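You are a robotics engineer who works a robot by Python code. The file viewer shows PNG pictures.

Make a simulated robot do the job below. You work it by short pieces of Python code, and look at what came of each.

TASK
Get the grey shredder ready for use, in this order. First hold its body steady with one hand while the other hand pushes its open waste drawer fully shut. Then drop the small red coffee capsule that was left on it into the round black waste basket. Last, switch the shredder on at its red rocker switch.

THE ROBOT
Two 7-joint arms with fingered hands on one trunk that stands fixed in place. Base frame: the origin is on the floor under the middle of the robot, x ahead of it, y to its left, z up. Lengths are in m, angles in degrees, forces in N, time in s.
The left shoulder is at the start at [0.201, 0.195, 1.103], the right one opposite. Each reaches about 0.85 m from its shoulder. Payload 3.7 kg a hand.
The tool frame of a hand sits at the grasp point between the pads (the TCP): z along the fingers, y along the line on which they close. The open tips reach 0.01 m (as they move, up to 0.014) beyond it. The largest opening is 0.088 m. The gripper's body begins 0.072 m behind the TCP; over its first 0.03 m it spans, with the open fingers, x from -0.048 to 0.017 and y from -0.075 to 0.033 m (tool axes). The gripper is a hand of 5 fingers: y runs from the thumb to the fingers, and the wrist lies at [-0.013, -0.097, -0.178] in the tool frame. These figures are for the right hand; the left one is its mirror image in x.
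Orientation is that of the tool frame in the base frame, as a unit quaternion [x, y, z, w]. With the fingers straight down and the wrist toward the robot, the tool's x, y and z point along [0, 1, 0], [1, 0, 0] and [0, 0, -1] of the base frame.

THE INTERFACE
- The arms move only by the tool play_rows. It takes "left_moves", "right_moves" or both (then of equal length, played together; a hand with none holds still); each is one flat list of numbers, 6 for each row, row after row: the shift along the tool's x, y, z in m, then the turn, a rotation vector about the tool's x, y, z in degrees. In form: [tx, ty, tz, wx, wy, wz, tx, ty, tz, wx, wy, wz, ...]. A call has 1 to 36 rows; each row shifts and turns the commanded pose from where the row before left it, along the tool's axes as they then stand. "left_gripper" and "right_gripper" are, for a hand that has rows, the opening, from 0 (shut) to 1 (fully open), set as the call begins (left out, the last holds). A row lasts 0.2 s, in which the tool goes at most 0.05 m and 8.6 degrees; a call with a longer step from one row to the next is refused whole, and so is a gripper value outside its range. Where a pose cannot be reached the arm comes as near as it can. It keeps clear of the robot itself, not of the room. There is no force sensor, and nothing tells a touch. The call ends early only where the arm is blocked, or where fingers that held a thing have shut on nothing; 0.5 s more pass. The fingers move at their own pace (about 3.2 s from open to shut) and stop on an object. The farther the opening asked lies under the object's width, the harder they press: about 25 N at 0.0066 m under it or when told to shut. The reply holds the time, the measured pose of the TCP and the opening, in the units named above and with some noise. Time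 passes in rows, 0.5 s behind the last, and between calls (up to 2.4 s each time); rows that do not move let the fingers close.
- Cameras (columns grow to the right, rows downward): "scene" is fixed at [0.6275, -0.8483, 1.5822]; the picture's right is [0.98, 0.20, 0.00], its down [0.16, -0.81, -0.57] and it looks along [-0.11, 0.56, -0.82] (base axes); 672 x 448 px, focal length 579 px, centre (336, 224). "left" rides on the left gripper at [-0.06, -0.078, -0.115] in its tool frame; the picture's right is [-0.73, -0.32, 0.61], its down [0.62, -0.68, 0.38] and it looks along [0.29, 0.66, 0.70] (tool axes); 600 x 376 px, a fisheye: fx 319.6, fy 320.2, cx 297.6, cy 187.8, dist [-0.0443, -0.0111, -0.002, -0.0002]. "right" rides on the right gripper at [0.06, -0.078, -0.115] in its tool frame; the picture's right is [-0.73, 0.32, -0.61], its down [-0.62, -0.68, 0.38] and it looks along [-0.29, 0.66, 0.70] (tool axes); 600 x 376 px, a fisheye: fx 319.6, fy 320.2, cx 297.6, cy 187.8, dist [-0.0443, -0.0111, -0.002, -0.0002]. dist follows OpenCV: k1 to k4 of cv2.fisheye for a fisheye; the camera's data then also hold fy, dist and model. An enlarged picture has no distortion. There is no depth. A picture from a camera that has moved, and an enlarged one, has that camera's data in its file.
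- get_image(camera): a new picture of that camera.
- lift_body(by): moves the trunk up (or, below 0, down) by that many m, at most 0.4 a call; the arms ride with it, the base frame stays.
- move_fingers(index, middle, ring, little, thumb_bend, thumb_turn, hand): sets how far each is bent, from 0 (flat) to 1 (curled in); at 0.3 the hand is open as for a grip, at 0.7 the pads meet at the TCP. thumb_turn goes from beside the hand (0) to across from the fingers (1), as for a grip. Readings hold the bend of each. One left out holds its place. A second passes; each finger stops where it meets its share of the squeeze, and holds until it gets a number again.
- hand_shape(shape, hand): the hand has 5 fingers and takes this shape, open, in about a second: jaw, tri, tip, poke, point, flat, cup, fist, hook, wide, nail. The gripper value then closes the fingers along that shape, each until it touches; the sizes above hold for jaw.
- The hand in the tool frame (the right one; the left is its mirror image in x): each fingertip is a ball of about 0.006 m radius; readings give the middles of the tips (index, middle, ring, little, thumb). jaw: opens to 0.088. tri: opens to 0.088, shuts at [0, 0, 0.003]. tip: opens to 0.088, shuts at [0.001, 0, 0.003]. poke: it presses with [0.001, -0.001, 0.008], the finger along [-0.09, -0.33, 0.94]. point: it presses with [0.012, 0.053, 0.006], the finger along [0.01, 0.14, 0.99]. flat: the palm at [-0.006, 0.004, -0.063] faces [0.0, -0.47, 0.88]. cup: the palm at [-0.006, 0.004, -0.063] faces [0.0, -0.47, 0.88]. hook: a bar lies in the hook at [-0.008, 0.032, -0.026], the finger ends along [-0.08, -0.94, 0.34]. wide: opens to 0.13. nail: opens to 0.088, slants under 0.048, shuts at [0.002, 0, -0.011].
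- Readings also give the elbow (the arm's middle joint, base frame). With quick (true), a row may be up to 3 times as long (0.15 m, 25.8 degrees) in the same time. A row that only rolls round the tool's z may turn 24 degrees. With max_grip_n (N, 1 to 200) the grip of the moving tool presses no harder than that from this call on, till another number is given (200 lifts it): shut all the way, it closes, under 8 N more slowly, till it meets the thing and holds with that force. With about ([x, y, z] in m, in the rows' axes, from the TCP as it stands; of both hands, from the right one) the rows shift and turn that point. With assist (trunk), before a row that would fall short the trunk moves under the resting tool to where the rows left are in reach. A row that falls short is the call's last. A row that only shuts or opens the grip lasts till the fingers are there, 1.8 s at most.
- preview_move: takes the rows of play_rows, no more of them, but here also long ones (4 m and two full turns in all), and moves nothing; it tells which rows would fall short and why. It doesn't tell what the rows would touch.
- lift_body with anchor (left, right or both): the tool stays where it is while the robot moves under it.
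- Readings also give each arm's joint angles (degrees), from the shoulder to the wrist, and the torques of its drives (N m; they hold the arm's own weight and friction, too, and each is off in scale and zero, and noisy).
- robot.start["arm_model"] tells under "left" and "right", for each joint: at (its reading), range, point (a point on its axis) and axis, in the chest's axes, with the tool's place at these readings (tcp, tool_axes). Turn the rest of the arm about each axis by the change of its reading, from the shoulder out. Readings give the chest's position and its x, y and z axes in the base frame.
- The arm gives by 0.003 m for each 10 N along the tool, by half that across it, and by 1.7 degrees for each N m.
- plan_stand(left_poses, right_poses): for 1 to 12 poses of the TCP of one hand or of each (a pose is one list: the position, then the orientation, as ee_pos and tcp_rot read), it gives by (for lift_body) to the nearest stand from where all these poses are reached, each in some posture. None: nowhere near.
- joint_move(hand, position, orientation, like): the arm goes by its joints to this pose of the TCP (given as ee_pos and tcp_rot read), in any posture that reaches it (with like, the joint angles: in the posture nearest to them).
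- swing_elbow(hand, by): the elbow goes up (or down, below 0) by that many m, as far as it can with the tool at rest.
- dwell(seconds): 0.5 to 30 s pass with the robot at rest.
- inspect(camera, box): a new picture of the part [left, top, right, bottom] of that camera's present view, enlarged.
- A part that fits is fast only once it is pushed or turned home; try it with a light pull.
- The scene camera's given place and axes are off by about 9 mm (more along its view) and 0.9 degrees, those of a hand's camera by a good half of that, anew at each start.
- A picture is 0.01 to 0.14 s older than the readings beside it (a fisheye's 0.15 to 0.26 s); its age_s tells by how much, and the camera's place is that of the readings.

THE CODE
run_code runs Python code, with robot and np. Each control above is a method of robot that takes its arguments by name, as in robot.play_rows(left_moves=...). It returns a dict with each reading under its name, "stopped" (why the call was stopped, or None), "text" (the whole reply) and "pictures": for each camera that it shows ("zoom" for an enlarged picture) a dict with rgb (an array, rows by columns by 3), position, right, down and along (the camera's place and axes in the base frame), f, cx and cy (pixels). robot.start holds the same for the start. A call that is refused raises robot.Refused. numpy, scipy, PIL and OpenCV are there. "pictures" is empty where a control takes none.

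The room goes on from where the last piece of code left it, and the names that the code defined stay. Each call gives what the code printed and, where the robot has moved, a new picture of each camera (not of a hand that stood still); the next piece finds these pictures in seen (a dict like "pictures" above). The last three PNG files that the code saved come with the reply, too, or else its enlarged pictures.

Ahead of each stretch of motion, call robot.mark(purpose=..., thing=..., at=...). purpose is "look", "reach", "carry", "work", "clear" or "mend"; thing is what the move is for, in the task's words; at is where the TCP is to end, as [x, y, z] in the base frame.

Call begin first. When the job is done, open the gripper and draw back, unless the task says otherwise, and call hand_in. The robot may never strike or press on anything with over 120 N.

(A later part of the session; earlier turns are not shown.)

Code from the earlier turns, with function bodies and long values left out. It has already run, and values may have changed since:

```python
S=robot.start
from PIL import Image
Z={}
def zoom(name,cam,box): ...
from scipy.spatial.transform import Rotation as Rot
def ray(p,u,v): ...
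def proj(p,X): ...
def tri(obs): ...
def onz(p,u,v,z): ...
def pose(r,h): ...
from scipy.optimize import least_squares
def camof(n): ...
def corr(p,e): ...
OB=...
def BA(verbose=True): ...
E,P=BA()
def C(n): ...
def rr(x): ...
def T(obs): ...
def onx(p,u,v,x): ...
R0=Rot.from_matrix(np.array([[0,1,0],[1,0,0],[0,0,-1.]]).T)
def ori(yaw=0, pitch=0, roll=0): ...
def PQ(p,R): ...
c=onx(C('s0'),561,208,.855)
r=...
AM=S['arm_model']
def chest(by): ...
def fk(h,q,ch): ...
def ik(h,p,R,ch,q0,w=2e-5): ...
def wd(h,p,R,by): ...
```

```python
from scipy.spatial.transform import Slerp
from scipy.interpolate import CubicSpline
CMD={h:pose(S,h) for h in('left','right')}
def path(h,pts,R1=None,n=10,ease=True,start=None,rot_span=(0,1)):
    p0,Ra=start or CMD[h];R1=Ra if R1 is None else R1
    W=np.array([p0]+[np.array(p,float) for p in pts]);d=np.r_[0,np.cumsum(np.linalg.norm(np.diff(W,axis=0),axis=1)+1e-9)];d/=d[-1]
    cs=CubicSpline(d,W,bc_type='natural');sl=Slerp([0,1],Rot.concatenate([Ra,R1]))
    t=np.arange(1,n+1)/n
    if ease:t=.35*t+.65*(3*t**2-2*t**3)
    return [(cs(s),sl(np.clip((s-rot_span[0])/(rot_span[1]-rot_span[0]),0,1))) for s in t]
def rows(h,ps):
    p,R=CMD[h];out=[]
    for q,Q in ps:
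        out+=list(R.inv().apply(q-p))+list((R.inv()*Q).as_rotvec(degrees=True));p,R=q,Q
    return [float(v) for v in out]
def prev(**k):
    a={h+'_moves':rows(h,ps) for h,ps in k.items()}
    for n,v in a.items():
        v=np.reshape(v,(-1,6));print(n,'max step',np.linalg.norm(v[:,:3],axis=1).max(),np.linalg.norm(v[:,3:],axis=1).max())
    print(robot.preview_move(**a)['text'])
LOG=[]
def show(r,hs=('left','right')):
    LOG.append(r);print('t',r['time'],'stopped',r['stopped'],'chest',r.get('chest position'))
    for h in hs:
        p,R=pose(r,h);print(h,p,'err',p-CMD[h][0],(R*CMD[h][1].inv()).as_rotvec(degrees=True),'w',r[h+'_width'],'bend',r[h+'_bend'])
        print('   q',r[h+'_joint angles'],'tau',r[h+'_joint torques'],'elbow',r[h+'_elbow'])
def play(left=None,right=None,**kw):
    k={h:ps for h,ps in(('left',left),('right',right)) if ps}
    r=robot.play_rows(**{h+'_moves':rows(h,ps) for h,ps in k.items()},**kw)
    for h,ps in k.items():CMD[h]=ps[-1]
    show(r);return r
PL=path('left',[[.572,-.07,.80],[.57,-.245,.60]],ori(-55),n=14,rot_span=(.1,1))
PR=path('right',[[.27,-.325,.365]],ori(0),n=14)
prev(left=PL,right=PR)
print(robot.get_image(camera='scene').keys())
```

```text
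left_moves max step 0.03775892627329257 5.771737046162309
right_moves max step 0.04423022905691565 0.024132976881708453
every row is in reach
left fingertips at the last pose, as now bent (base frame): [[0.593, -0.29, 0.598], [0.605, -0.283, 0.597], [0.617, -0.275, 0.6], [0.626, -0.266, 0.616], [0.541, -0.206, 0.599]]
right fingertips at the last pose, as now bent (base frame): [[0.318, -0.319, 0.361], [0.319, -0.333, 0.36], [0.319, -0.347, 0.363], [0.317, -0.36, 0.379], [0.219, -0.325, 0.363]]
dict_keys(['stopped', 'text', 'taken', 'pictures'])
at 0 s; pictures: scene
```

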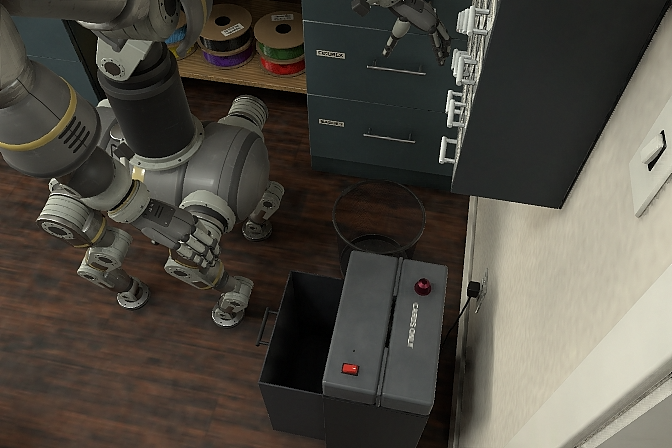

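```python
robot.mark(purpose='reach',thing='shredder body (left hand) and its waste drawer (right hand)',at=[.57,-.245,.54])
r=robot.hand_shape(shape='fist',hand='right');show(r);print(r['right_fingertips'])
r=play(left=PL,right=PR)
print(r['text'])
```

```text
t 1.6 stopped None chest [0.1844, 0.0009, 1.1118]
left [ 0.5974 -0.0114  0.922 ] err [-0.0001  0.      0.    ] [0. 0. 0.] w 0.0877 bend [0.3, 0.3, 0.3, 0.3, 0.3, 0.97]
   q [92.1, 18.2, -62.1, 123.3, 33.2, -115.2, 74.8] tau [14.76, -0.35, 7.21, 1.07, -0.51, 0.24, 0.02] elbow [0.4903, 0.2744, 0.9599]
right [ 0.2947 -0.4186  0.8246] err [-0.0001  0.      0.    ] [0. 0. 0.] w 0.0 bend [0.98, 0.98, 0.97, 0.95, 0.88, 0.63]
   q [34.9, 133.2, -92.7, 143.8, -77.3, -36.0, 162.1] tau [-0.12, 12.69, 0.47, -0.33, 0.19, -0.48, 0.02] elbow [0.185, -0.4579, 1.3076]
[[0.0053, -0.0053, -0.0466], [-0.0079, -0.0062, -0.0462], [-0.0208, -0.0079, -0.0485], [-0.0318, -0.0093, -0.0507], [0.0183, 0.0173, -0.0157]]
t 4.8 stopped None chest [0.1841, 0.0009, 1.1121]
left [ 0.5686 -0.2457  0.5997] err [-0.0014 -0.0007 -0.0003] [-0.1092 -0.0344 -0.3398] w 0.0877 bend [0.3, 0.3, 0.3, 0.3, 0.3, 0.97]
   q [78.0, -8.1, -93.8, 61.8, 29.9, -40.7, 33.4] tau [13.54, -5.63, 6.52, 3.16, -0.21, 0.47, 0.04] elbow [0.4374, 0.118, 0.8818]
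right [ 0.2691 -0.3237  0.3635] err [-0.0009  0.0013 -0.0015] [ 0.2431 -0.081  -0.    ] w 0.0807 bend [1.0, 1.0, 1.0, 1.0, 0.86, 0.84]
   q [30.2, 43.6, -94.6, 61.7, -67.9, -44.8, 154.4] tau [-0.4, 8.78, -0.16, -0.04, 0.09, -0.37, 0.05] elbow [0.1954, -0.4028, 0.8436]
time: 4.8
left_ee_pos: [0.5686, -0.2457, 0.5997]
left_tcp_rot: [0.955, 0.298, 0.0, 0.001]
left_width: 0.0877
left_shape: jaw
left_bend: [0.3, 0.3, 0.3, 0.3, 0.3, 0.97]
left_fingertips: [[-0.0053, 0.0487, 0.002], [0.0086, 0.0498, 0.0029], [0.0233, 0.05, 0.0001], [0.0361, 0.0473, -0.0159], [-0.0008, -0.0502, 0.001]]
left_joint angles: [78.0, -8.1, -93.8, 61.8, 29.9, -40.7, 33.4]
left_joint torques: [13.54, -5.63, 6.52, 3.16, -0.21, 0.47, 0.04]
left_elbow: [0.4374, 0.118, 0.8818]
right_ee_pos: [0.2691, -0.3237, 0.3635]
right_tcp_rot: [0.707, 0.707, 0.002, -0.001]
right_width: 0.0807
right_shape: fist
right_bend: [1.0, 1.0, 1.0, 1.0, 0.86, 0.84]
right_fingertips: [[0.005, -0.0058, -0.0497], [-0.0076, -0.0058, -0.0487], [-0.0214, -0.0078, -0.0518], [-0.0311, -0.0077, -0.0554], [0.017, 0.0152, -0.0152]]
right_joint angles: [30.2, 43.6, -94.6, 61.7, -67.9, -44.8, 154.4]
right_joint torques: [-0.4, 8.78, -0.16, -0.04, 0.09, -0.37, 0.05]
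right_elbow: [0.1954, -0.4028, 0.8436]
left joints allow a turn about the tool's z of: [20.0, -60.0]
right joints allow a turn about the tool's z of: [0.0, -120.0]
trunk travel left (down, up): [-0.128, 0.287]
chest position: [0.1841, 0.0009, 1.1121]
chest axes: [[0.8584, 0.0, -0.513], [0.0, 1.0, 0.0], [0.513, 0.0, 0.8584]]
at 5 s; pictures: scene, right, left
```

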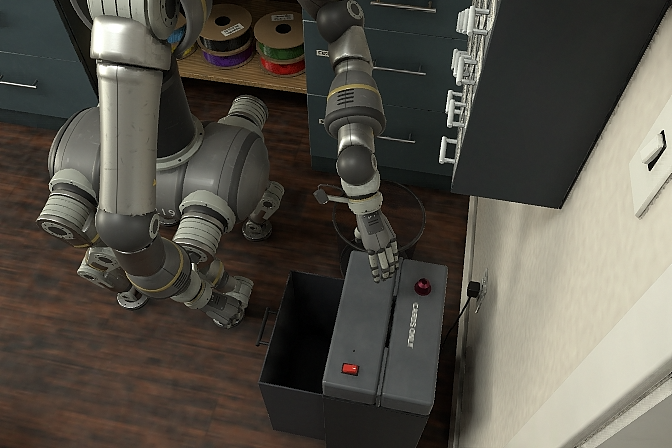

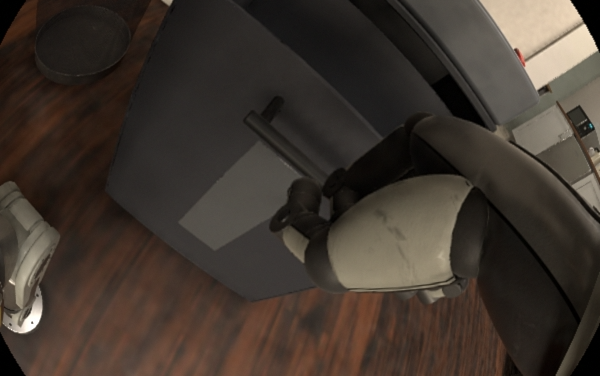

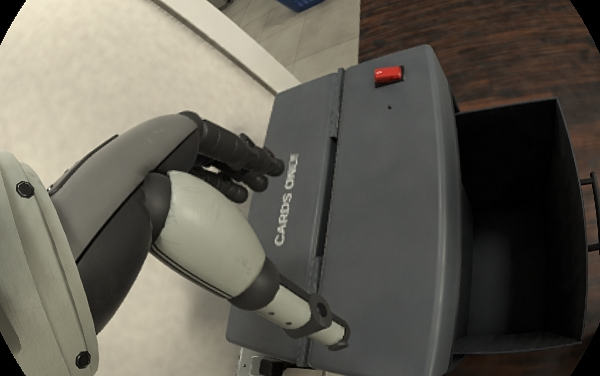

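```python
zoom('l5','left',[320,55,420,155])
zoom('l6','left',[255,205,345,295])
zoom('r5','right',[215,80,315,180])
for n,ks in(('l5',['led','mark','ribnear']),('l6',['C','ribfar']),('r5',['hfar'])):
    for k in ks: print(n,k,proj(C(n),P[k]))
Z['r6']=seen['right'];Z['l7']=seen['left']
print(proj(C('r6'),P['dbot']),proj(C('l7'),P['dnear']),proj(C('l7'),P['dfar']))
```

```text
l5 (600, 600, 3) {'position': array([ 0.4758, -0.2144,  0.7135]), 'right': array([-0.7794, -0.1495, -0.6085]), 'down': array([ 0.1247,  0.9146, -0.3845]), 'along': array([ 0.614 , -0.3756, -0.6942]), 'f': 1616.1, 'cx': -111.4, 'cy': 766.6, 'age_s': 0.202}
l6 (600, 600, 3) {'position': array([ 0.4758, -0.2144,  0.7135]), 'right': array([-0.7794, -0.1495, -0.6085]), 'down': array([ 0.1247,  0.9146, -0.3845]), 'along': array([ 0.614 , -0.3756, -0.6942]), 'f': 2004.4, 'cx': 283.7, 'cy': -107.6, 'age_s': 0.202}
r5 (600, 600, 3) {'position': array([ 0.19  , -0.2655,  0.477 ]), 'right': array([ 0.3246, -0.7266,  0.6056]), 'down': array([-0.6797, -0.6244, -0.3849]), 'along': array([ 0.6578, -0.2867, -0.6965]), 'f': 1778.8, 'cx': 496.1, 'cy': 643.5, 'age_s': 0.164}
l5 led [380.2725 339.0875]
l5 mark [325.9219 143.0054]
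l5 ribnear [ 72.8776 513.88  ]
l6 C [155.3847 276.1346]
l6 ribfar [423.3339 358.9184]
r5 hfar [214.4679 220.1405]
[251.1063 298.4453] [556.2906  97.2211] [583.1368 342.4287]
at 5 s; pictures: l5.png, l6.png, r5.png
```

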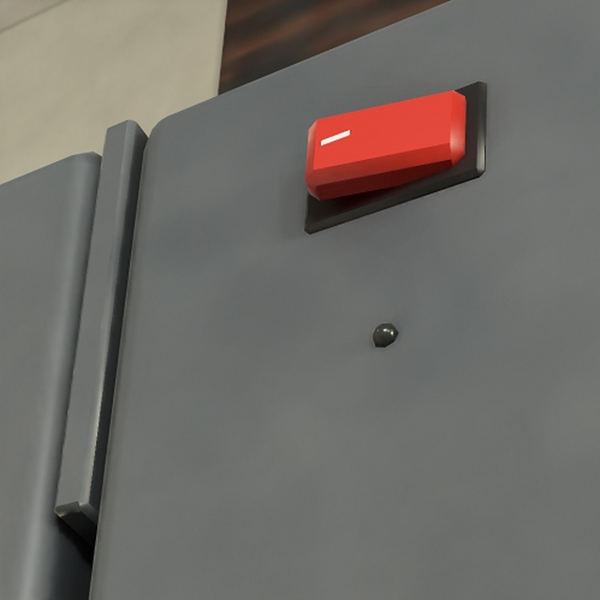

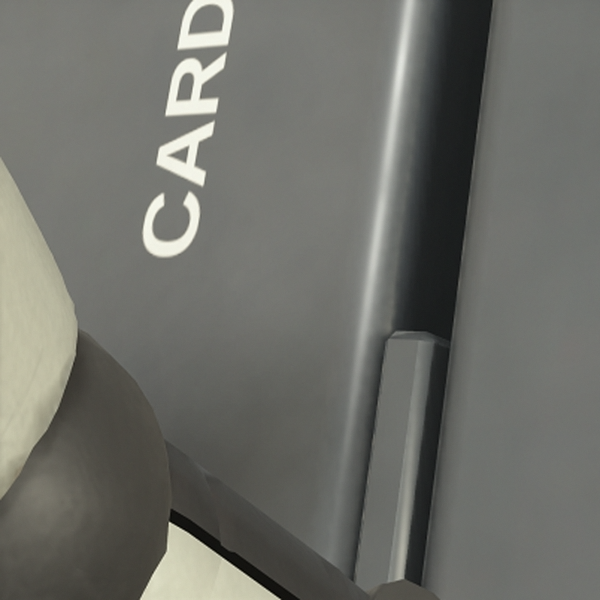

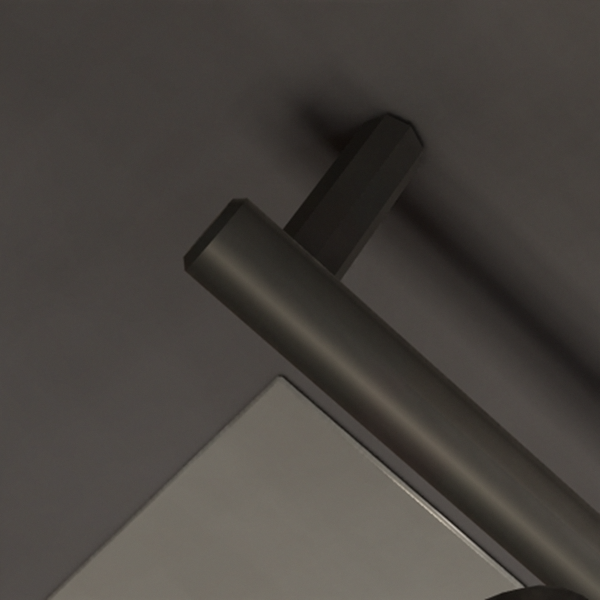

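```python
OB['led'].append(('l5',385,335));OB['mark'].append(('l5',335,138));OB['C'].append(('l6',160,258));OB['hfar'].append(('r5',213,232))
OB['dbot'].append(('r6',249,301));OB['dnear'].append(('l7',557,98));OB['dfar'].append(('l7',583,344))
OB['ribnear'].append(('l5',84,505));OB['ribfar'].append(('l6',424,337))
E,P=BA()
```

```text
cost 17.741831691578014 51
scene [ 0.0025 -0.0004 -0.0181] [ 0.3678 -0.3698 -0.108 ]
right [-0.0009 -0.0027  0.0103] [-0.0004  0.1411  0.1846]
left [ 0.0003  0.0032 -0.0055] [-0.007   0.0877 -0.1734]
captop [ 0.69   -0.23    0.5213] [0.0015 0.0013 0.0023]
led [ 0.5701 -0.4005  0.493 ] [0.0014 0.0014 0.0022]
mark [ 0.5772 -0.4405  0.5031] [0.0014 0.0015 0.0022]
dfar [ 0.3731 -0.176   0.3739] [0.0013 0.0012 0.003 ]
dnear [ 0.3739 -0.4639  0.3733] [0.0016 0.0016 0.0032]
dbot [ 0.3737 -0.464   0.0104] [0.0022 0.0021 0.0054]
hfar [ 0.3399 -0.2714  0.3404] [0.0013 0.0013 0.0022]
hnear [ 0.3409 -0.3682  0.3433] [0.0016 0.0016 0.0047]
ribfar [ 0.6306 -0.2589  0.4933] [0.0014 0.0012 0.0022]
ribnear [ 0.6314 -0.3814  0.492 ] [0.0014 0.0014 0.0022]
C [ 0.6813 -0.2704  0.4934] [0.0015 0.0013 0.0022]
at 5 s; pictures: none, as the robot has not moved
```

```python
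robot.mark(purpose='reach',thing='shredder body',at=[.57,-.245,.54])
r=robot.lift_body(by=-.06)
for h in CMD: CMD[h]=(CMD[h][0]+[0,0,-.06],CMD[h][1])
show(r);print(r['text'])
Image.fromarray(robot.get_image(camera='scene')['pictures']['scene']['rgb']).resize((1344,896),Image.LANCZOS).save('sc.png')
```

```text
t 6.2 stopped None chest [0.2307, -0.0, 1.0514]
left [ 0.5703 -0.2455  0.5419] err [ 0.0003 -0.0005  0.0019] [ 0.0689 -0.2186 -0.0869] w 0.0877 bend [0.3, 0.3, 0.3, 0.3, 0.3, 0.97]
   q [63.0, -10.6, -62.0, 72.2, 8.1, -54.6, 8.4] tau [9.2, -8.41, 3.01, 5.14, -0.16, 0.67, 0.01] elbow [0.3753, 0.108, 0.7439]
right [ 0.2699 -0.3248  0.303 ] err [-0.0001  0.0002 -0.002 ] [ 0.2431 -0.081  -0.    ] w 0.0807 bend [1.0, 1.0, 1.0, 1.0, 0.86, 0.84]
   q [20.4, 41.3, -61.2, 62.1, -89.3, -35.8, 152.4] tau [-2.56, 7.97, 0.27, 0.15, 0.01, -0.58, 0.14] elbow [0.1597, -0.395, 0.7836]
time: 6.2
left_ee_pos: [0.5703, -0.2455, 0.5419]
left_tcp_rot: [0.954, 0.3, 0.002, 0.0]
left_width: 0.0877
left_shape: jaw
left_bend: [0.3, 0.3, 0.3, 0.3, 0.3, 0.97]
left_fingertips: [[-0.0053, 0.0487, 0.002], [0.0086, 0.0498, 0.0029], [0.0233, 0.05, 0.0001], [0.0361, 0.0473, -0.0159], [-0.0008, -0.0502, 0.001]]
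left_joint angles: [63.0, -10.6, -62.0, 72.2, 8.1, -54.6, 8.4]
left_joint torques: [9.2, -8.41, 3.01, 5.14, -0.16, 0.67, 0.01]
left_elbow: [0.3753, 0.108, 0.7439]
right_ee_pos: [0.2699, -0.3248, 0.303]
right_tcp_rot: [0.707, 0.707, 0.002, -0.001]
right_width: 0.0807
right_shape: fist
right_bend: [1.0, 1.0, 1.0, 1.0, 0.86, 0.84]
right_fingertips: [[0.005, -0.0058, -0.0497], [-0.0076, -0.0058, -0.0487], [-0.0214, -0.0078, -0.0518], [-0.0311, -0.0077, -0.0554], [0.017, 0.0152, -0.0152]]
right_joint angles: [20.4, 41.3, -61.2, 62.1, -89.3, -35.8, 152.4]
right_joint torques: [-2.56, 7.97, 0.27, 0.15, 0.01, -0.58, 0.14]
right_elbow: [0.1597, -0.395, 0.7836]
trunk travel left (down, up): [-0.068, 0.347]
chest position: [0.2307, -0.0, 1.0514]
chest axes: [[0.7395, 0.0, -0.6732], [0.0, 1.0, -0.0001], [0.6732, 0.0001, 0.7395]]
at 6 s; pictures: scene, right, left, sc.png
```

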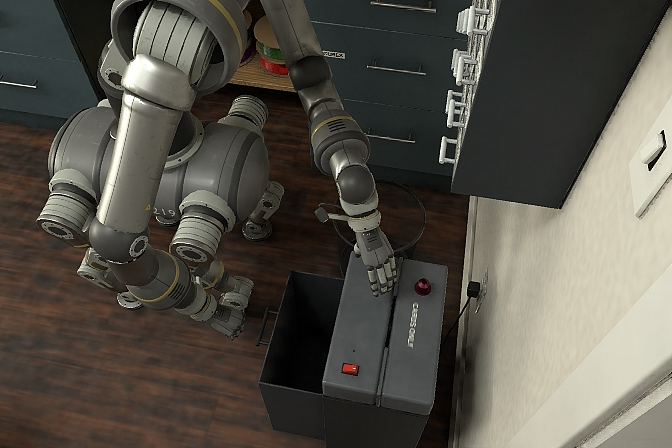

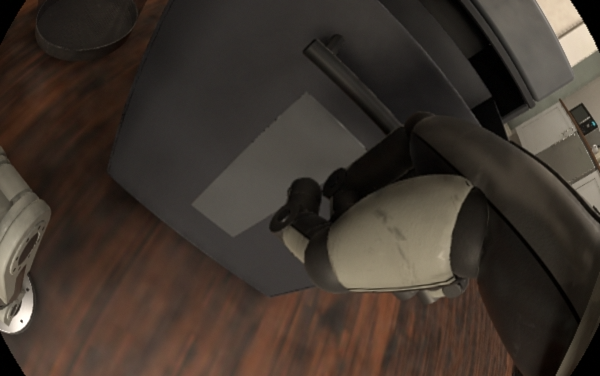

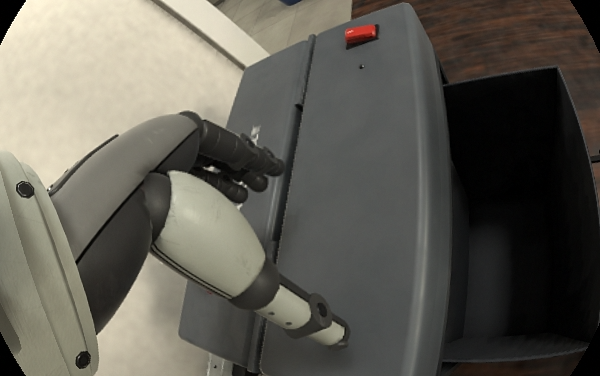

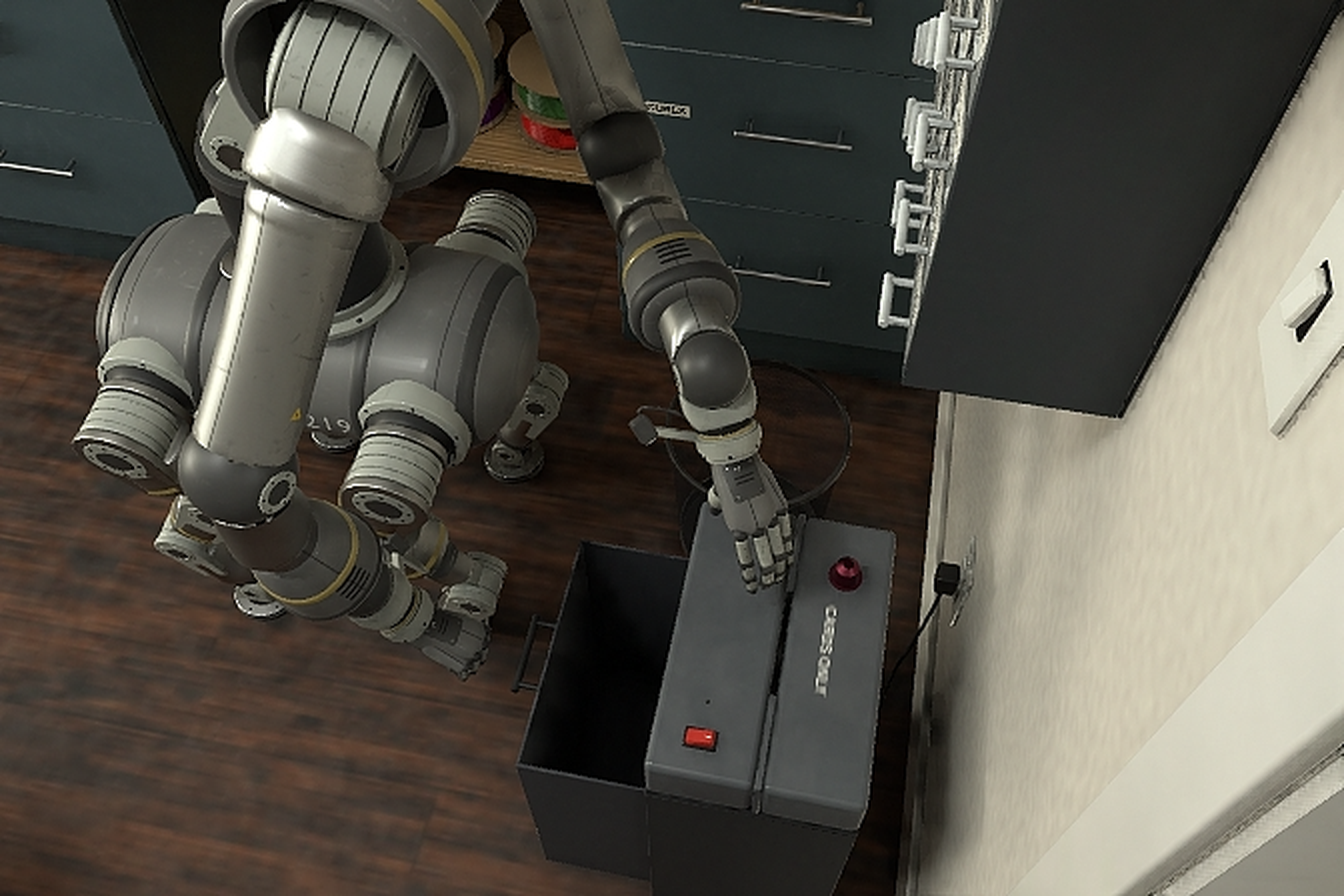

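```python
def chest_of(r): return np.array(r['chest position']),np.array(r['chest axes']).T
def jac(h,r):
    q=np.array(r[h+'_joint angles']);ch=chest_of(r);p0,Ra,_=fk(h,q,ch);J=[]
    for i in range(7):
        d=q.copy();d[i]+=.01;p,R,_=fk(h,d,ch);J.append(np.r_[p-p0,(R*Ra.inv()).as_rotvec()]/np.radians(.01))
    return np.array(J).T
def force(h,r,r0):
    dt=np.array(r[h+'_joint torques'])-r0[h+'_joint torques']
    return np.linalg.lstsq(jac(h,r)[:3].T,dt,rcond=None)[0]
rfree=r
CMD['left']=(np.array([.570,-.245,.541]),CMD['left'][1]);CMD['right']=(np.array([.27,-.325,.304]),CMD['right'][1])
robot.mark(purpose='work',thing='hold the shredder body steady',at=[.568,-.245,.496])
RL=CMD['left'][1]
r=play(left=[(np.array([x,-.245,z]),RL) for x,z in[(.5695,.529),(.5685,.514),(.568,.505),(.568,.500),(.568,.496)]])
print(force('left',r,rfree),r['left_fingertips'])
zoom('s8','scene',[335,230,455,310])
```

```text
t 7.5 stopped None chest [0.2311, 0.0002, 1.0509]
left [ 0.5673 -0.2482  0.499 ] err [-0.0007 -0.0032  0.003 ] [-0.1556 -0.65   -0.1962] w 0.087 bend [0.3, 0.31, 0.3, 0.3, 0.3, 0.97]
   q [68.9, -9.4, -73.2, 63.1, 11.4, -44.7, 18.6] tau [8.31, -6.02, 3.55, 2.81, -0.12, 0.12, 0.04] elbow [0.4051, 0.1145, 0.7537]
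right [ 0.2694 -0.3251  0.3027] err [-0.0006 -0.0001 -0.0013] [ 0.2431  0.081  -0.    ] w 0.0807 bend [1.0, 1.0, 1.0, 1.0, 0.86, 0.84]
   q [20.5, 41.3, -61.2, 62.1, -89.2, -35.8, 152.5] tau [-3.43, 8.26, 0.13, 0.3, 0.09, -0.51, 0.05] elbow [0.1593, -0.3965, 0.7846]
[ 2.4467 -0.6077 -6.0776] [[-0.0053, 0.0487, 0.002], [0.0094, 0.0483, 0.0028], [0.0233, 0.05, 0.0001], [0.0361, 0.0473, -0.0159], [-0.0008, -0.0502, 0.001]]
s8 (448, 672, 3) {'position': array([ 0.6275, -0.8483,  1.5822]), 'right': array([0.9808, 0.1952, 0.    ]), 'down': array([ 0.1606, -0.8072, -0.568 ]), 'along': array([-0.1109,  0.5571, -0.823 ]), 'f': 3242.2, 'cx': 5.6, 'cy': -33.6, 'age_s': 0.023}
at 8 s; pictures: scene, left, s8.png
```

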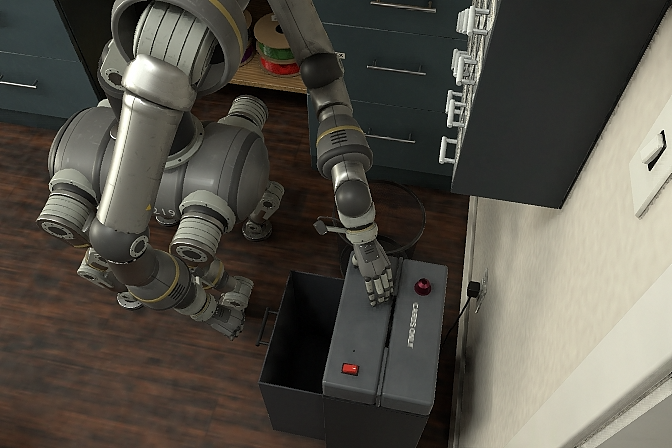

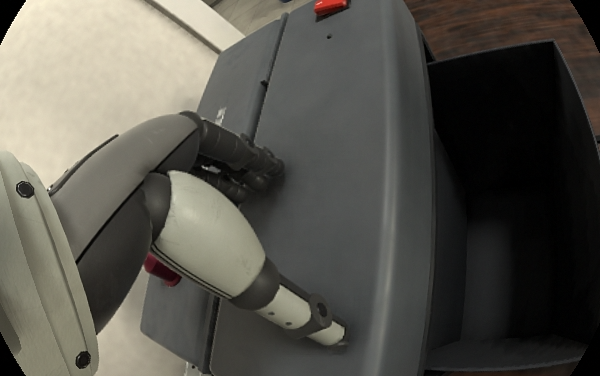

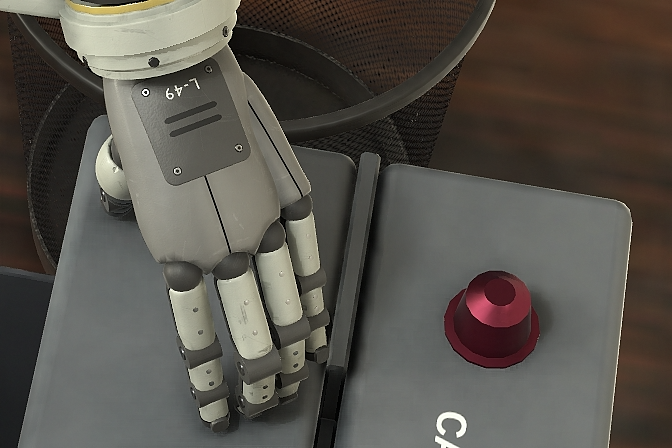

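```python
RR=CMD['right'][1]
robot.mark(purpose='work',thing='hold the shredder body steady',at=[.568,-.245,.491])
r=play(left=path('left',[[.568,-.245,.491]],n=3),right=path('right',[[.292,-.315,.303]],n=3))
print(force('left',r,rfree),r['left_fingertips'],force('right',r,rfree))
rhold=r
```

```text
t 8.4 stopped None chest [0.2315, 0.0006, 1.0507]
left [ 0.5676 -0.2496  0.499 ] err [-0.0004 -0.0046  0.008 ] [-1.0301 -0.9257 -0.1962] w 0.0866 bend [0.3, 0.32, 0.3, 0.3, 0.3, 0.97]
   q [70.9, -8.7, -76.5, 63.0, 12.4, -43.2, 21.9] tau [6.59, -3.98, 2.86, 1.23, -0.03, -0.3, 0.05] elbow [0.4054, 0.1148, 0.7526]
right [ 0.2796 -0.3191  0.3035] err [-0.0124 -0.0041  0.0005] [ 0.1621  0.     -0.    ] w 0.0807 bend [1.0, 1.0, 1.0, 1.0, 0.86, 0.84]
   q [21.0, 41.1, -60.4, 63.2, -87.4, -34.7, 149.9] tau [-2.71, 8.76, 0.48, 0.59, 0.17, -0.36, 0.0] elbow [0.162, -0.3963, 0.7814]
[  1.998    0.1022 -10.2002] [[-0.0053, 0.0487, 0.002], [0.0092, 0.0475, 0.003], [0.0233, 0.05, 0.0001], [0.0361, 0.0473, -0.0159], [-0.0008, -0.0502, 0.001]] [-0.3992 -0.3065  3.9047]
at 8 s; pictures: scene, right
```

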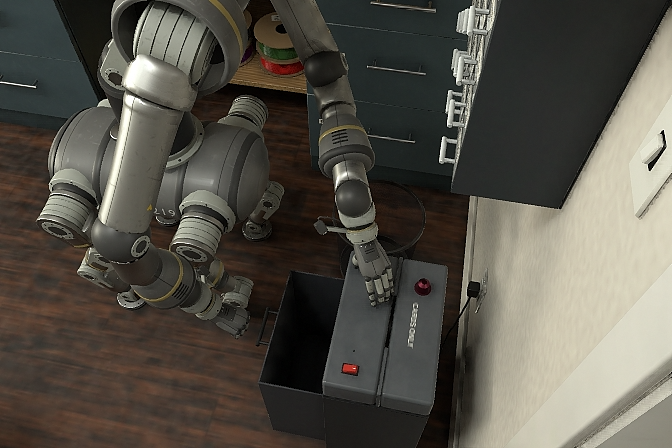

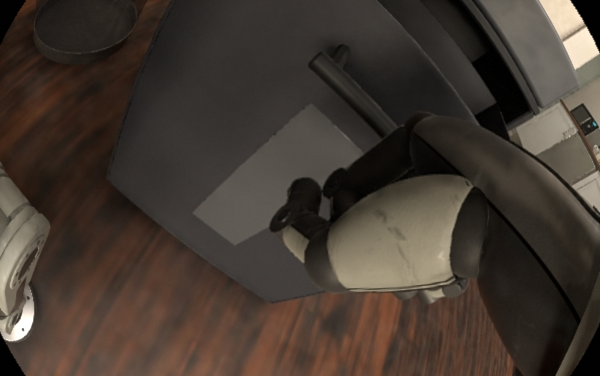

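```python
print(r['text'])
p=robot.get_image(camera='right')['pictures']['right'];print(p['position'],seen['right']['position'],p['position']-RR.apply([.06,-.078,-.115]))
print(robot.preview_move(right_moves=[0]*6,left_moves=[0]*6)['text'])
```

```text
time: 8.4
left_ee_pos: [0.5676, -0.2496, 0.499]
left_tcp_rot: [0.954, 0.299, 0.005, 0.011]
left_width: 0.0866
left_shape: jaw
left_bend: [0.3, 0.32, 0.3, 0.3, 0.3, 0.97]
left_fingertips: [[-0.0053, 0.0487, 0.002], [0.0092, 0.0475, 0.003], [0.0233, 0.05, 0.0001], [0.0361, 0.0473, -0.0159], [-0.0008, -0.0502, 0.001]]
left_joint angles: [70.9, -8.7, -76.5, 63.0, 12.4, -43.2, 21.9]
left_joint torques: [6.59, -3.98, 2.86, 1.23, -0.03, -0.3, 0.05]
left_elbow: [0.4054, 0.1148, 0.7526]
right_ee_pos: [0.2796, -0.3191, 0.3035]
right_tcp_rot: [0.707, 0.707, 0.001, -0.001]
right_width: 0.0807
right_shape: fist
right_bend: [1.0, 1.0, 1.0, 1.0, 0.86, 0.84]
right_fingertips: [[0.005, -0.0058, -0.0497], [-0.0076, -0.0058, -0.0487], [-0.0214, -0.0078, -0.0518], [-0.0311, -0.0077, -0.0554], [0.017, 0.0152, -0.0152]]
right_joint angles: [21.0, 41.1, -60.4, 63.2, -87.4, -34.7, 149.9]
right_joint torques: [-2.71, 8.76, 0.48, 0.59, 0.17, -0.36, 0.0]
right_elbow: [0.162, -0.3963, 0.7814]
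right hand out of reach, approached as far as the arm can: row 2 (row 2: the arm would meet the robot's body; short by 0.005 m and 0.0 degrees)
left joints allow a turn about the tool's z of: [60.0, -50.0]
right joints allow a turn about the tool's z of: [0.0, -120.0]
trunk travel left (down, up): [-0.068, 0.347]
chest position: [0.2315, 0.0006, 1.0507]
chest axes: [[0.7381, -0.0004, -0.6747], [0.0, 1.0, -0.0006], [0.6747, 0.0004, 0.7381]]
[ 0.2008 -0.2592  0.4162] [ 0.2008 -0.2592  0.4162] [ 0.2788 -0.3192  0.3012]
every row is in reach
left fingertips at the last pose, as now bent (base frame): [[0.591, -0.29, 0.489], [0.602, -0.281, 0.488], [0.615, -0.275, 0.491], [0.624, -0.265, 0.507], [0.539, -0.206, 0.49]]
right fingertips at the last pose, as now bent (base frame): [[0.275, -0.314, 0.352], [0.274, -0.327, 0.352], [0.272, -0.34, 0.355], [0.272, -0.35, 0.359], [0.295, -0.302, 0.319]]
at 8 s; pictures: scene
```

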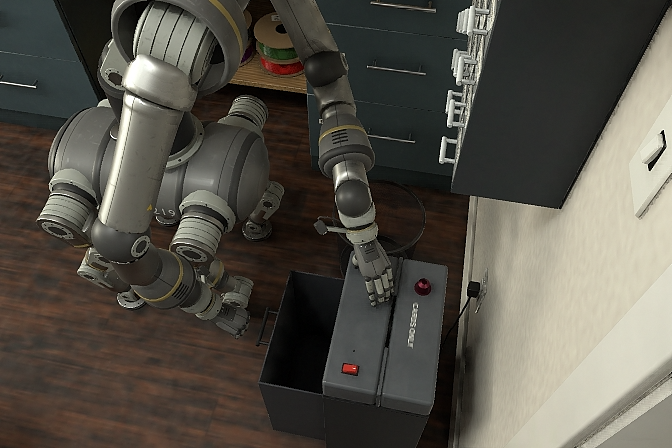

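```python
import re,ast
def cmdpos(h,r):
    t=robot.preview_move(**{h+'_moves':[0]*6})['text']
    tips=np.array(ast.literal_eval(re.search(h+r' fingertips[^:]*: (\[\[.*?\]\])',t).group(1)))
    loc=np.array(r[h+'_fingertips'])
    d=tips-CMD[h][1].apply(loc)
    return d.mean(0),d
for h in CMD: print(h,cmdpos(h,r))
CMD['right']=(cmdpos('right',r)[0],RR);CMD['left']=(cmdpos('left',r)[0],RL)
_show=show
def show(r,hs=('left','right')):
    _show(r,hs)
    for l in r['text'].split('\n'):
        if not re.match(r'(time|left_|right_|chest|trunk|(left|right) joints allow)',l): print('!!',l)
PR=path('right',[[.455,-.324,.303]],n=14)
prev(right=PR)
PR=[(np.array([x,y,.303]),RR) for x,y in[(.286,-.322),(.293,-.324),(.299,-.324),(.306,-.324),(.316,-.324),(.33,-.324),(.345,-.324),(.36,-.324),(.375,-.324),(.39,-.324),(.404,-.324),(.416,-.324),(.425,-.324)]]
prev(right=PR)
```

```text
left (array([ 0.5675, -0.2471,  0.491 ]), array([[ 0.5674, -0.2471,  0.491 ],
       [ 0.5672, -0.2474,  0.491 ],
       [ 0.5672, -0.2474,  0.4911],
       [ 0.5673, -0.247 ,  0.4911],
       [ 0.5684, -0.2467,  0.491 ]]))
right (array([ 0.28  , -0.319 ,  0.3032]), array([[ 0.2808, -0.319 ,  0.3023],
       [ 0.2798, -0.3194,  0.3033],
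       [ 0.2798, -0.3186,  0.3032],
       [ 0.2797, -0.3189,  0.3036],
       [ 0.2798, -0.319 ,  0.3038]]))
right_moves max step 0.016488268822029604 0.0
every row is in reach
right fingertips at the last pose, as now bent (base frame): [[0.45, -0.319, 0.352], [0.449, -0.332, 0.352], [0.447, -0.345, 0.355], [0.447, -0.355, 0.359], [0.47, -0.307, 0.319]]
right_moves max step 0.015000000000000013 0.0
every row is in reach
right fingertips at the last pose, as now bent (base frame): [[0.42, -0.319, 0.352], [0.419, -0.332, 0.352], [0.417, -0.345, 0.355], [0.417, -0.355, 0.359], [0.44, -0.307, 0.319]]
at 8 s; pictures: scene
```

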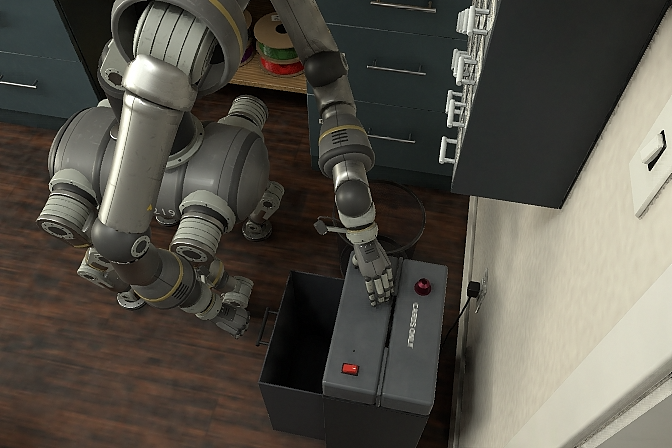

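```python
PR=[(np.array([p[0],p[1]-.001,p[2]]),R) for p,R in PR]
pl=CMD['left'][0]
PL=[(pl+[0,0,-min(.003,.0015*(i+1))],RL) for i in range(len(PR))]
robot.mark(purpose='work',thing='push the waste drawer shut while the left hand holds the body',at=[.425,-.325,.303])
r=play(left=PL,right=PR)
print(force('left',r,rfree),force('right',r,rhold))
zoom('s9','scene',[270,270,420,448])
zoom('r7','right',[60,0,330,200])
```

```text
t 11.5 stopped None chest [0.231, 0.0007, 1.0512]
left [ 0.5693 -0.2497  0.4971] err [ 0.0018 -0.0026  0.0091] [-1.0301 -0.9257 -0.1962] w 0.0829 bend [0.3, 0.29, 0.3, 0.3, 0.34, 0.97]
   q [72.8, -8.6, -79.5, 62.1, 13.6, -42.1, 24.6] tau [6.59, -2.9, 2.19, 0.2, 0.16, -0.83, 0.03] elbow [0.4167, 0.1171, 0.7607]
right [ 0.4236 -0.3255  0.3029] err [-0.0014 -0.0005 -0.0001] [ 0.1621 -0.1621 -0.    ] w 0.0807 bend [1.0, 1.0, 1.0, 1.0, 0.86, 0.84]
   q [33.4, 39.6, -54.4, 61.5, -73.8, -19.9, 134.4] tau [3.09, 8.76, 2.58, 0.86, -0.01, -0.69, 0.12] elbow [0.221, -0.3871, 0.7649]
[  2.7919   0.4239 -12.3993] [ 9.3916 -0.8222 -8.0546]
s9 (448, 672, 3) {'position': array([ 0.6275, -0.8483,  1.5822]), 'right': array([0.9808, 0.1952, 0.    ]), 'down': array([ 0.1606, -0.8072, -0.568 ]), 'along': array([-0.1109,  0.5571, -0.823 ]), 'f': 1457.2, 'cx': 313.3, 'cy': -115.8, 'age_s': 0.023}
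r7 (600, 600, 3) {'position': array([ 0.3452, -0.2666,  0.4181]), 'right': array([ 0.3225, -0.7261,  0.6073]), 'down': array([-0.6787, -0.6246, -0.3864]), 'along': array([ 0.6598, -0.2876, -0.6942]), 'f': 442.5, 'cx': 547.6, 'cy': 504.9, 'age_s': 0.158}
at 11 s; pictures: scene, right, left, s9.png, r7.png
```

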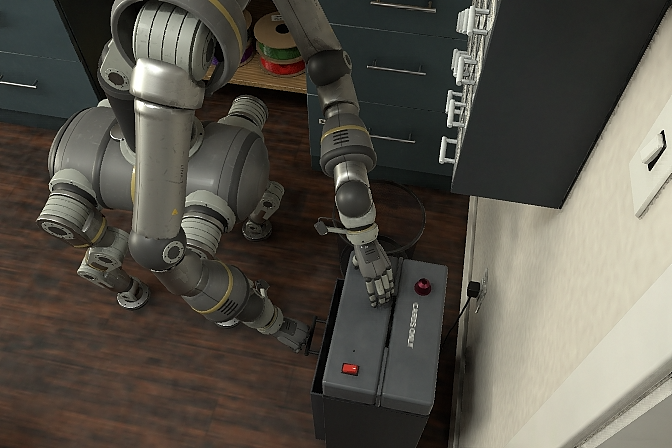

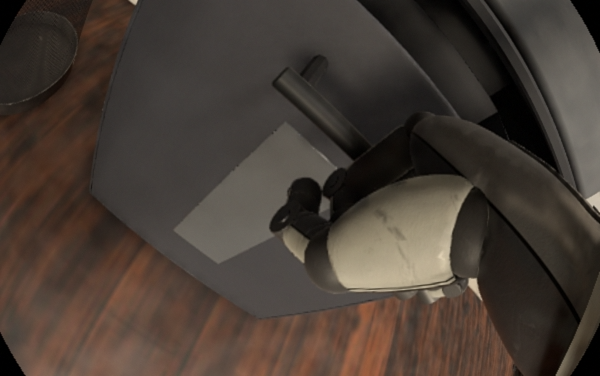

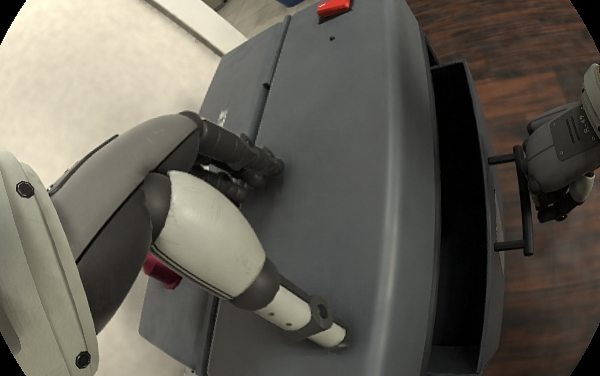

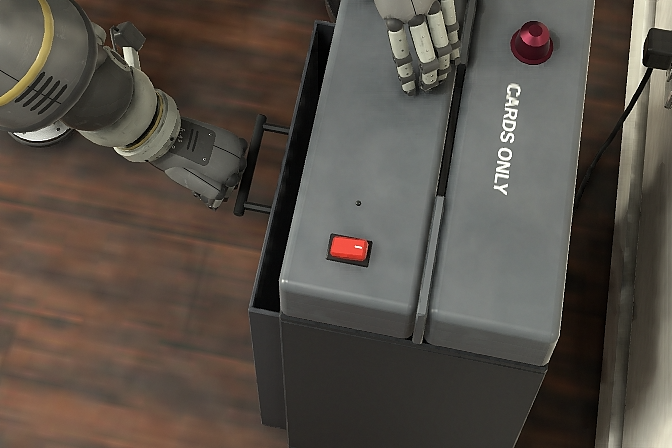

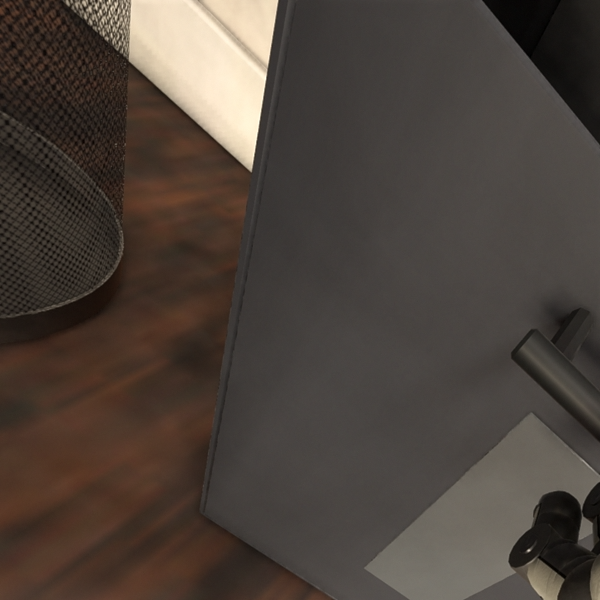

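```python
print('dnear',onz(C('s9'),248,308,.3735),'led',onz(C('s9'),358.5,203,.493))
zoom('s10','scene',[295,360,385,448])
zoom('l8','left',[405,10,495,100])
def ony(p,u,v,y):
    o,d=ray(p,u,v);return o+d*(y-o[1])/d[1]
print('body front edge',ony(C('s9'),281,325,-.475),ony(C('s9'),286,440,-.475),'back',ony(C('s9'),546,372,-.475))
```

```text
dnear [ 0.4889 -0.4623  0.3735] led [ 0.5705 -0.4     0.493 ]
s10 (448, 672, 3) {'position': array([ 0.6275, -0.8483,  1.5822]), 'right': array([0.9808, 0.1952, 0.    ]), 'down': array([ 0.1606, -0.8072, -0.568 ]), 'along': array([-0.1109,  0.5571, -0.823 ]), 'f': 2947.4, 'cx': 315.6, 'cy': -692.4, 'age_s': 0.023}
l8 (600, 600, 3) {'position': array([ 0.474 , -0.218 ,  0.6102]), 'right': array([-0.7707, -0.1616, -0.6164]), 'down': array([ 0.1286,  0.908 , -0.3987]), 'along': array([ 0.6242, -0.3865, -0.679 ]), 'f': 1173.9, 'cx': -425.6, 'cy': 934.2, 'age_s': 0.196}
body front edge [ 0.5208 -0.475   0.3864] [ 0.5176 -0.475   0.0148] back [ 0.7408 -0.475   0.403 ]
at 11 s; pictures: s10.png, l8.png
```

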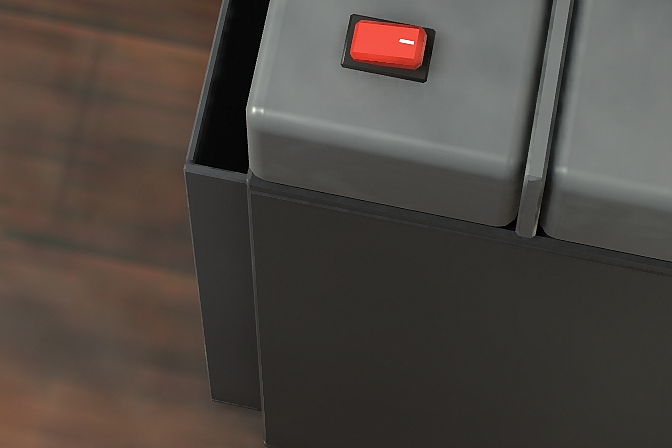

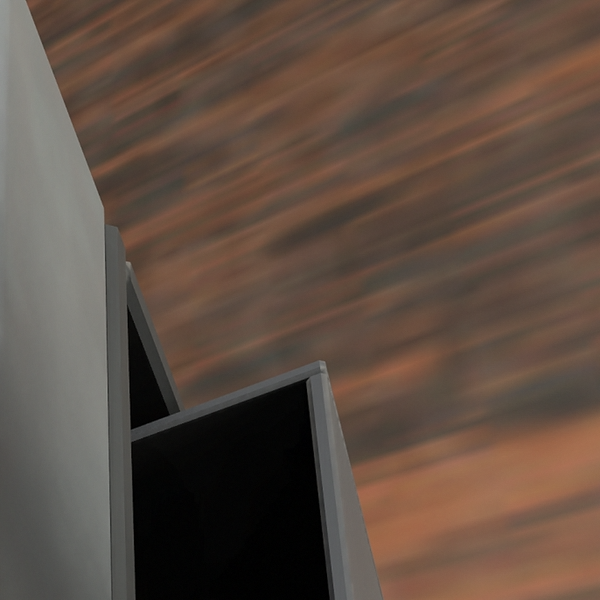

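```python
rmid=r
robot.mark(purpose='work',thing='push the waste drawer fully shut while the left hand holds the body',at=[.461,-.325,.303])
r=play(right=[(np.array([x,-.325,.303]),RR) for x in(.432,.441,.449,.454,.458,.461)])
print(force('left',r,rfree),force('right',r,rmid))
zoom('s11','scene',[295,360,385,448])
zoom('l9','left',[405,10,495,100])
```

```text
t 13.2 stopped None chest [0.231, 0.0006, 1.0512]
left [ 0.5694 -0.2496  0.4976] err [ 0.0019 -0.0025  0.0096] [-1.2487 -0.9946 -0.1962] w 0.0815 bend [0.3, 0.3, 0.3, 0.3, 0.36, 0.97]
   q [72.8, -8.6, -79.5, 62.2, 13.6, -42.0, 24.6] tau [5.93, -1.56, 2.56, -0.75, 0.23, -1.26, -0.03] elbow [0.4167, 0.1171, 0.7607]
right [ 0.4587 -0.3242  0.3029] err [-0.0023  0.0008 -0.0001] [ 0.1621 -0.1621 -0.    ] w 0.0807 bend [1.0, 1.0, 1.0, 1.0, 0.86, 0.84]
   q [37.4, 38.0, -53.8, 58.6, -69.9, -16.7, 130.3] tau [5.11, 7.8, 3.84, 1.24, -0.03, -0.8, 0.08] elbow [0.2426, -0.3834, 0.7596]
[  2.9675   1.6349 -13.8764] [ 4.3132  0.4284 -4.4572]
s11 (448, 672, 3) {'position': array([ 0.6275, -0.8483,  1.5822]), 'right': array([0.9808, 0.1952, 0.    ]), 'down': array([ 0.1606, -0.8072, -0.568 ]), 'along': array([-0.1109,  0.5571, -0.823 ]), 'f': 2947.4, 'cx': 315.6, 'cy': -692.4, 'age_s': 0.022}
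l9 (600, 600, 3) {'position': array([ 0.4744, -0.2168,  0.6111]), 'right': array([-0.7713, -0.16  , -0.6161]), 'down': array([ 0.1315,  0.9069, -0.4003]), 'along': array([ 0.6228, -0.3898, -0.6784]), 'f': 1173.9, 'cx': -425.6, 'cy': 934.2, 'age_s': 0.224}
at 14 s; pictures: scene, right, left, s11.png, l9.png
```

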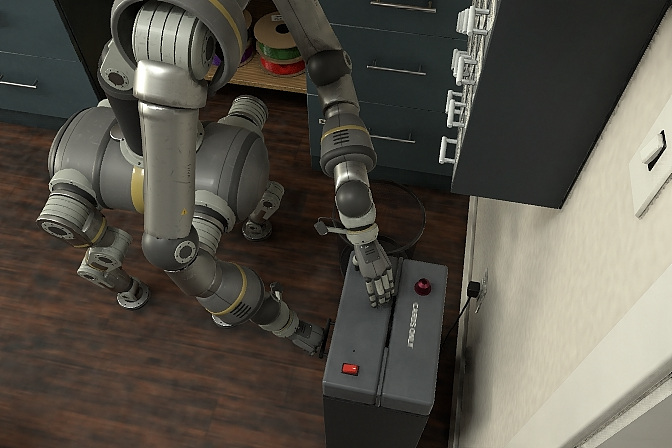

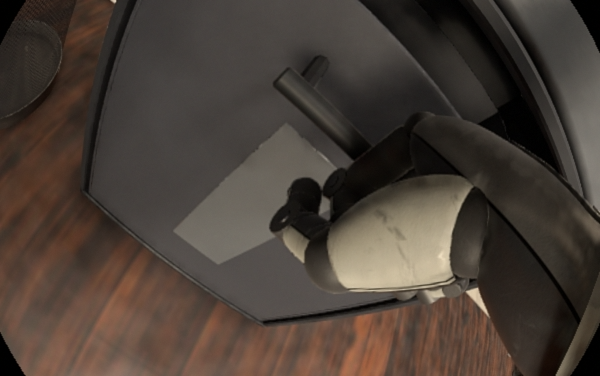

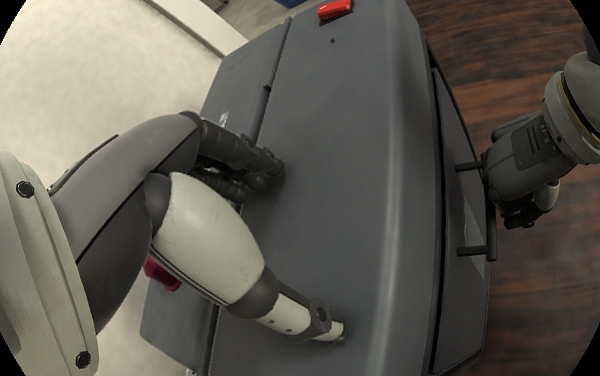

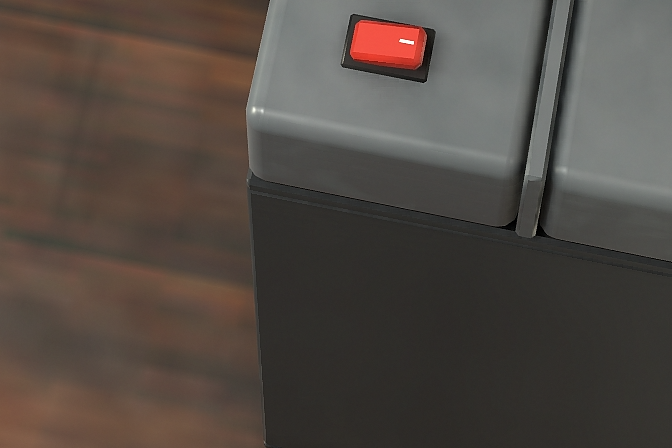

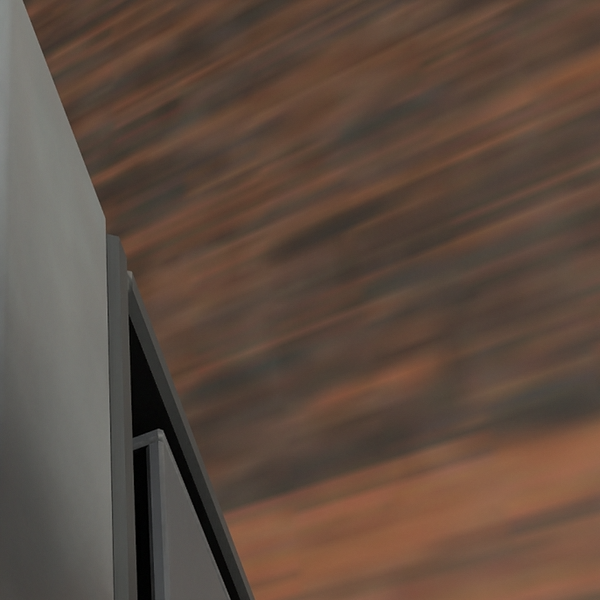

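```python
rm2=r
r=play(right=[(np.array([x,-.325,.303]),RR) for x in(.463,.465)])
print(force('left',r,rfree),force('right',r,rm2))
zoom('s12','scene',[295,360,385,448])
zoom('l10','left',[405,10,495,100])
```

```text
t 16.3 stopped None chest [0.231, 0.0005, 1.0511]
left [ 0.5696 -0.2494  0.4973] err [ 0.0021 -0.0023  0.0093] [-1.0301 -0.9257 -0.1962] w 0.0786 bend [0.3, 0.3, 0.3, 0.3, 0.38, 0.97]
   q [72.9, -8.7, -79.5, 62.1, 13.8, -42.1, 24.5] tau [5.45, -2.07, 1.88, -0.95, 0.4, -1.27, -0.07] elbow [0.417, 0.116, 0.7624]
right [ 0.4591 -0.3238  0.3031] err [-0.0059  0.0012  0.0001] [ 0.3242 -0.1621 -0.1621] w 0.0807 bend [1.0, 1.0, 1.0, 1.0, 0.86, 0.84]
   q [37.3, 38.0, -53.7, 58.7, -69.8, -16.8, 130.1] tau [9.83, 6.66, 5.58, 3.57, -0.25, -1.19, 0.05] elbow [0.2426, -0.3834, 0.7596]
[  2.9849  -0.3571 -16.0005] [5.848  2.0615 1.6873]
s12 (448, 672, 3) {'position': array([ 0.6275, -0.8483,  1.5822]), 'right': array([0.9808, 0.1952, 0.    ]), 'down': array([ 0.1606, -0.8072, -0.568 ]), 'along': array([-0.1109,  0.5571, -0.823 ]), 'f': 2947.4, 'cx': 315.6, 'cy': -692.4, 'age_s': 0.018}
l10 (600, 600, 3) {'position': array([ 0.4744, -0.2187,  0.6107]), 'right': array([-0.7715, -0.1597, -0.6158]), 'down': array([ 0.1291,  0.9085, -0.3974]), 'along': array([ 0.623 , -0.386 , -0.6803]), 'f': 1173.9, 'cx': -425.6, 'cy': 934.2, 'age_s': 0.206}
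at 17 s; pictures: scene, s12.png, l10.png
```

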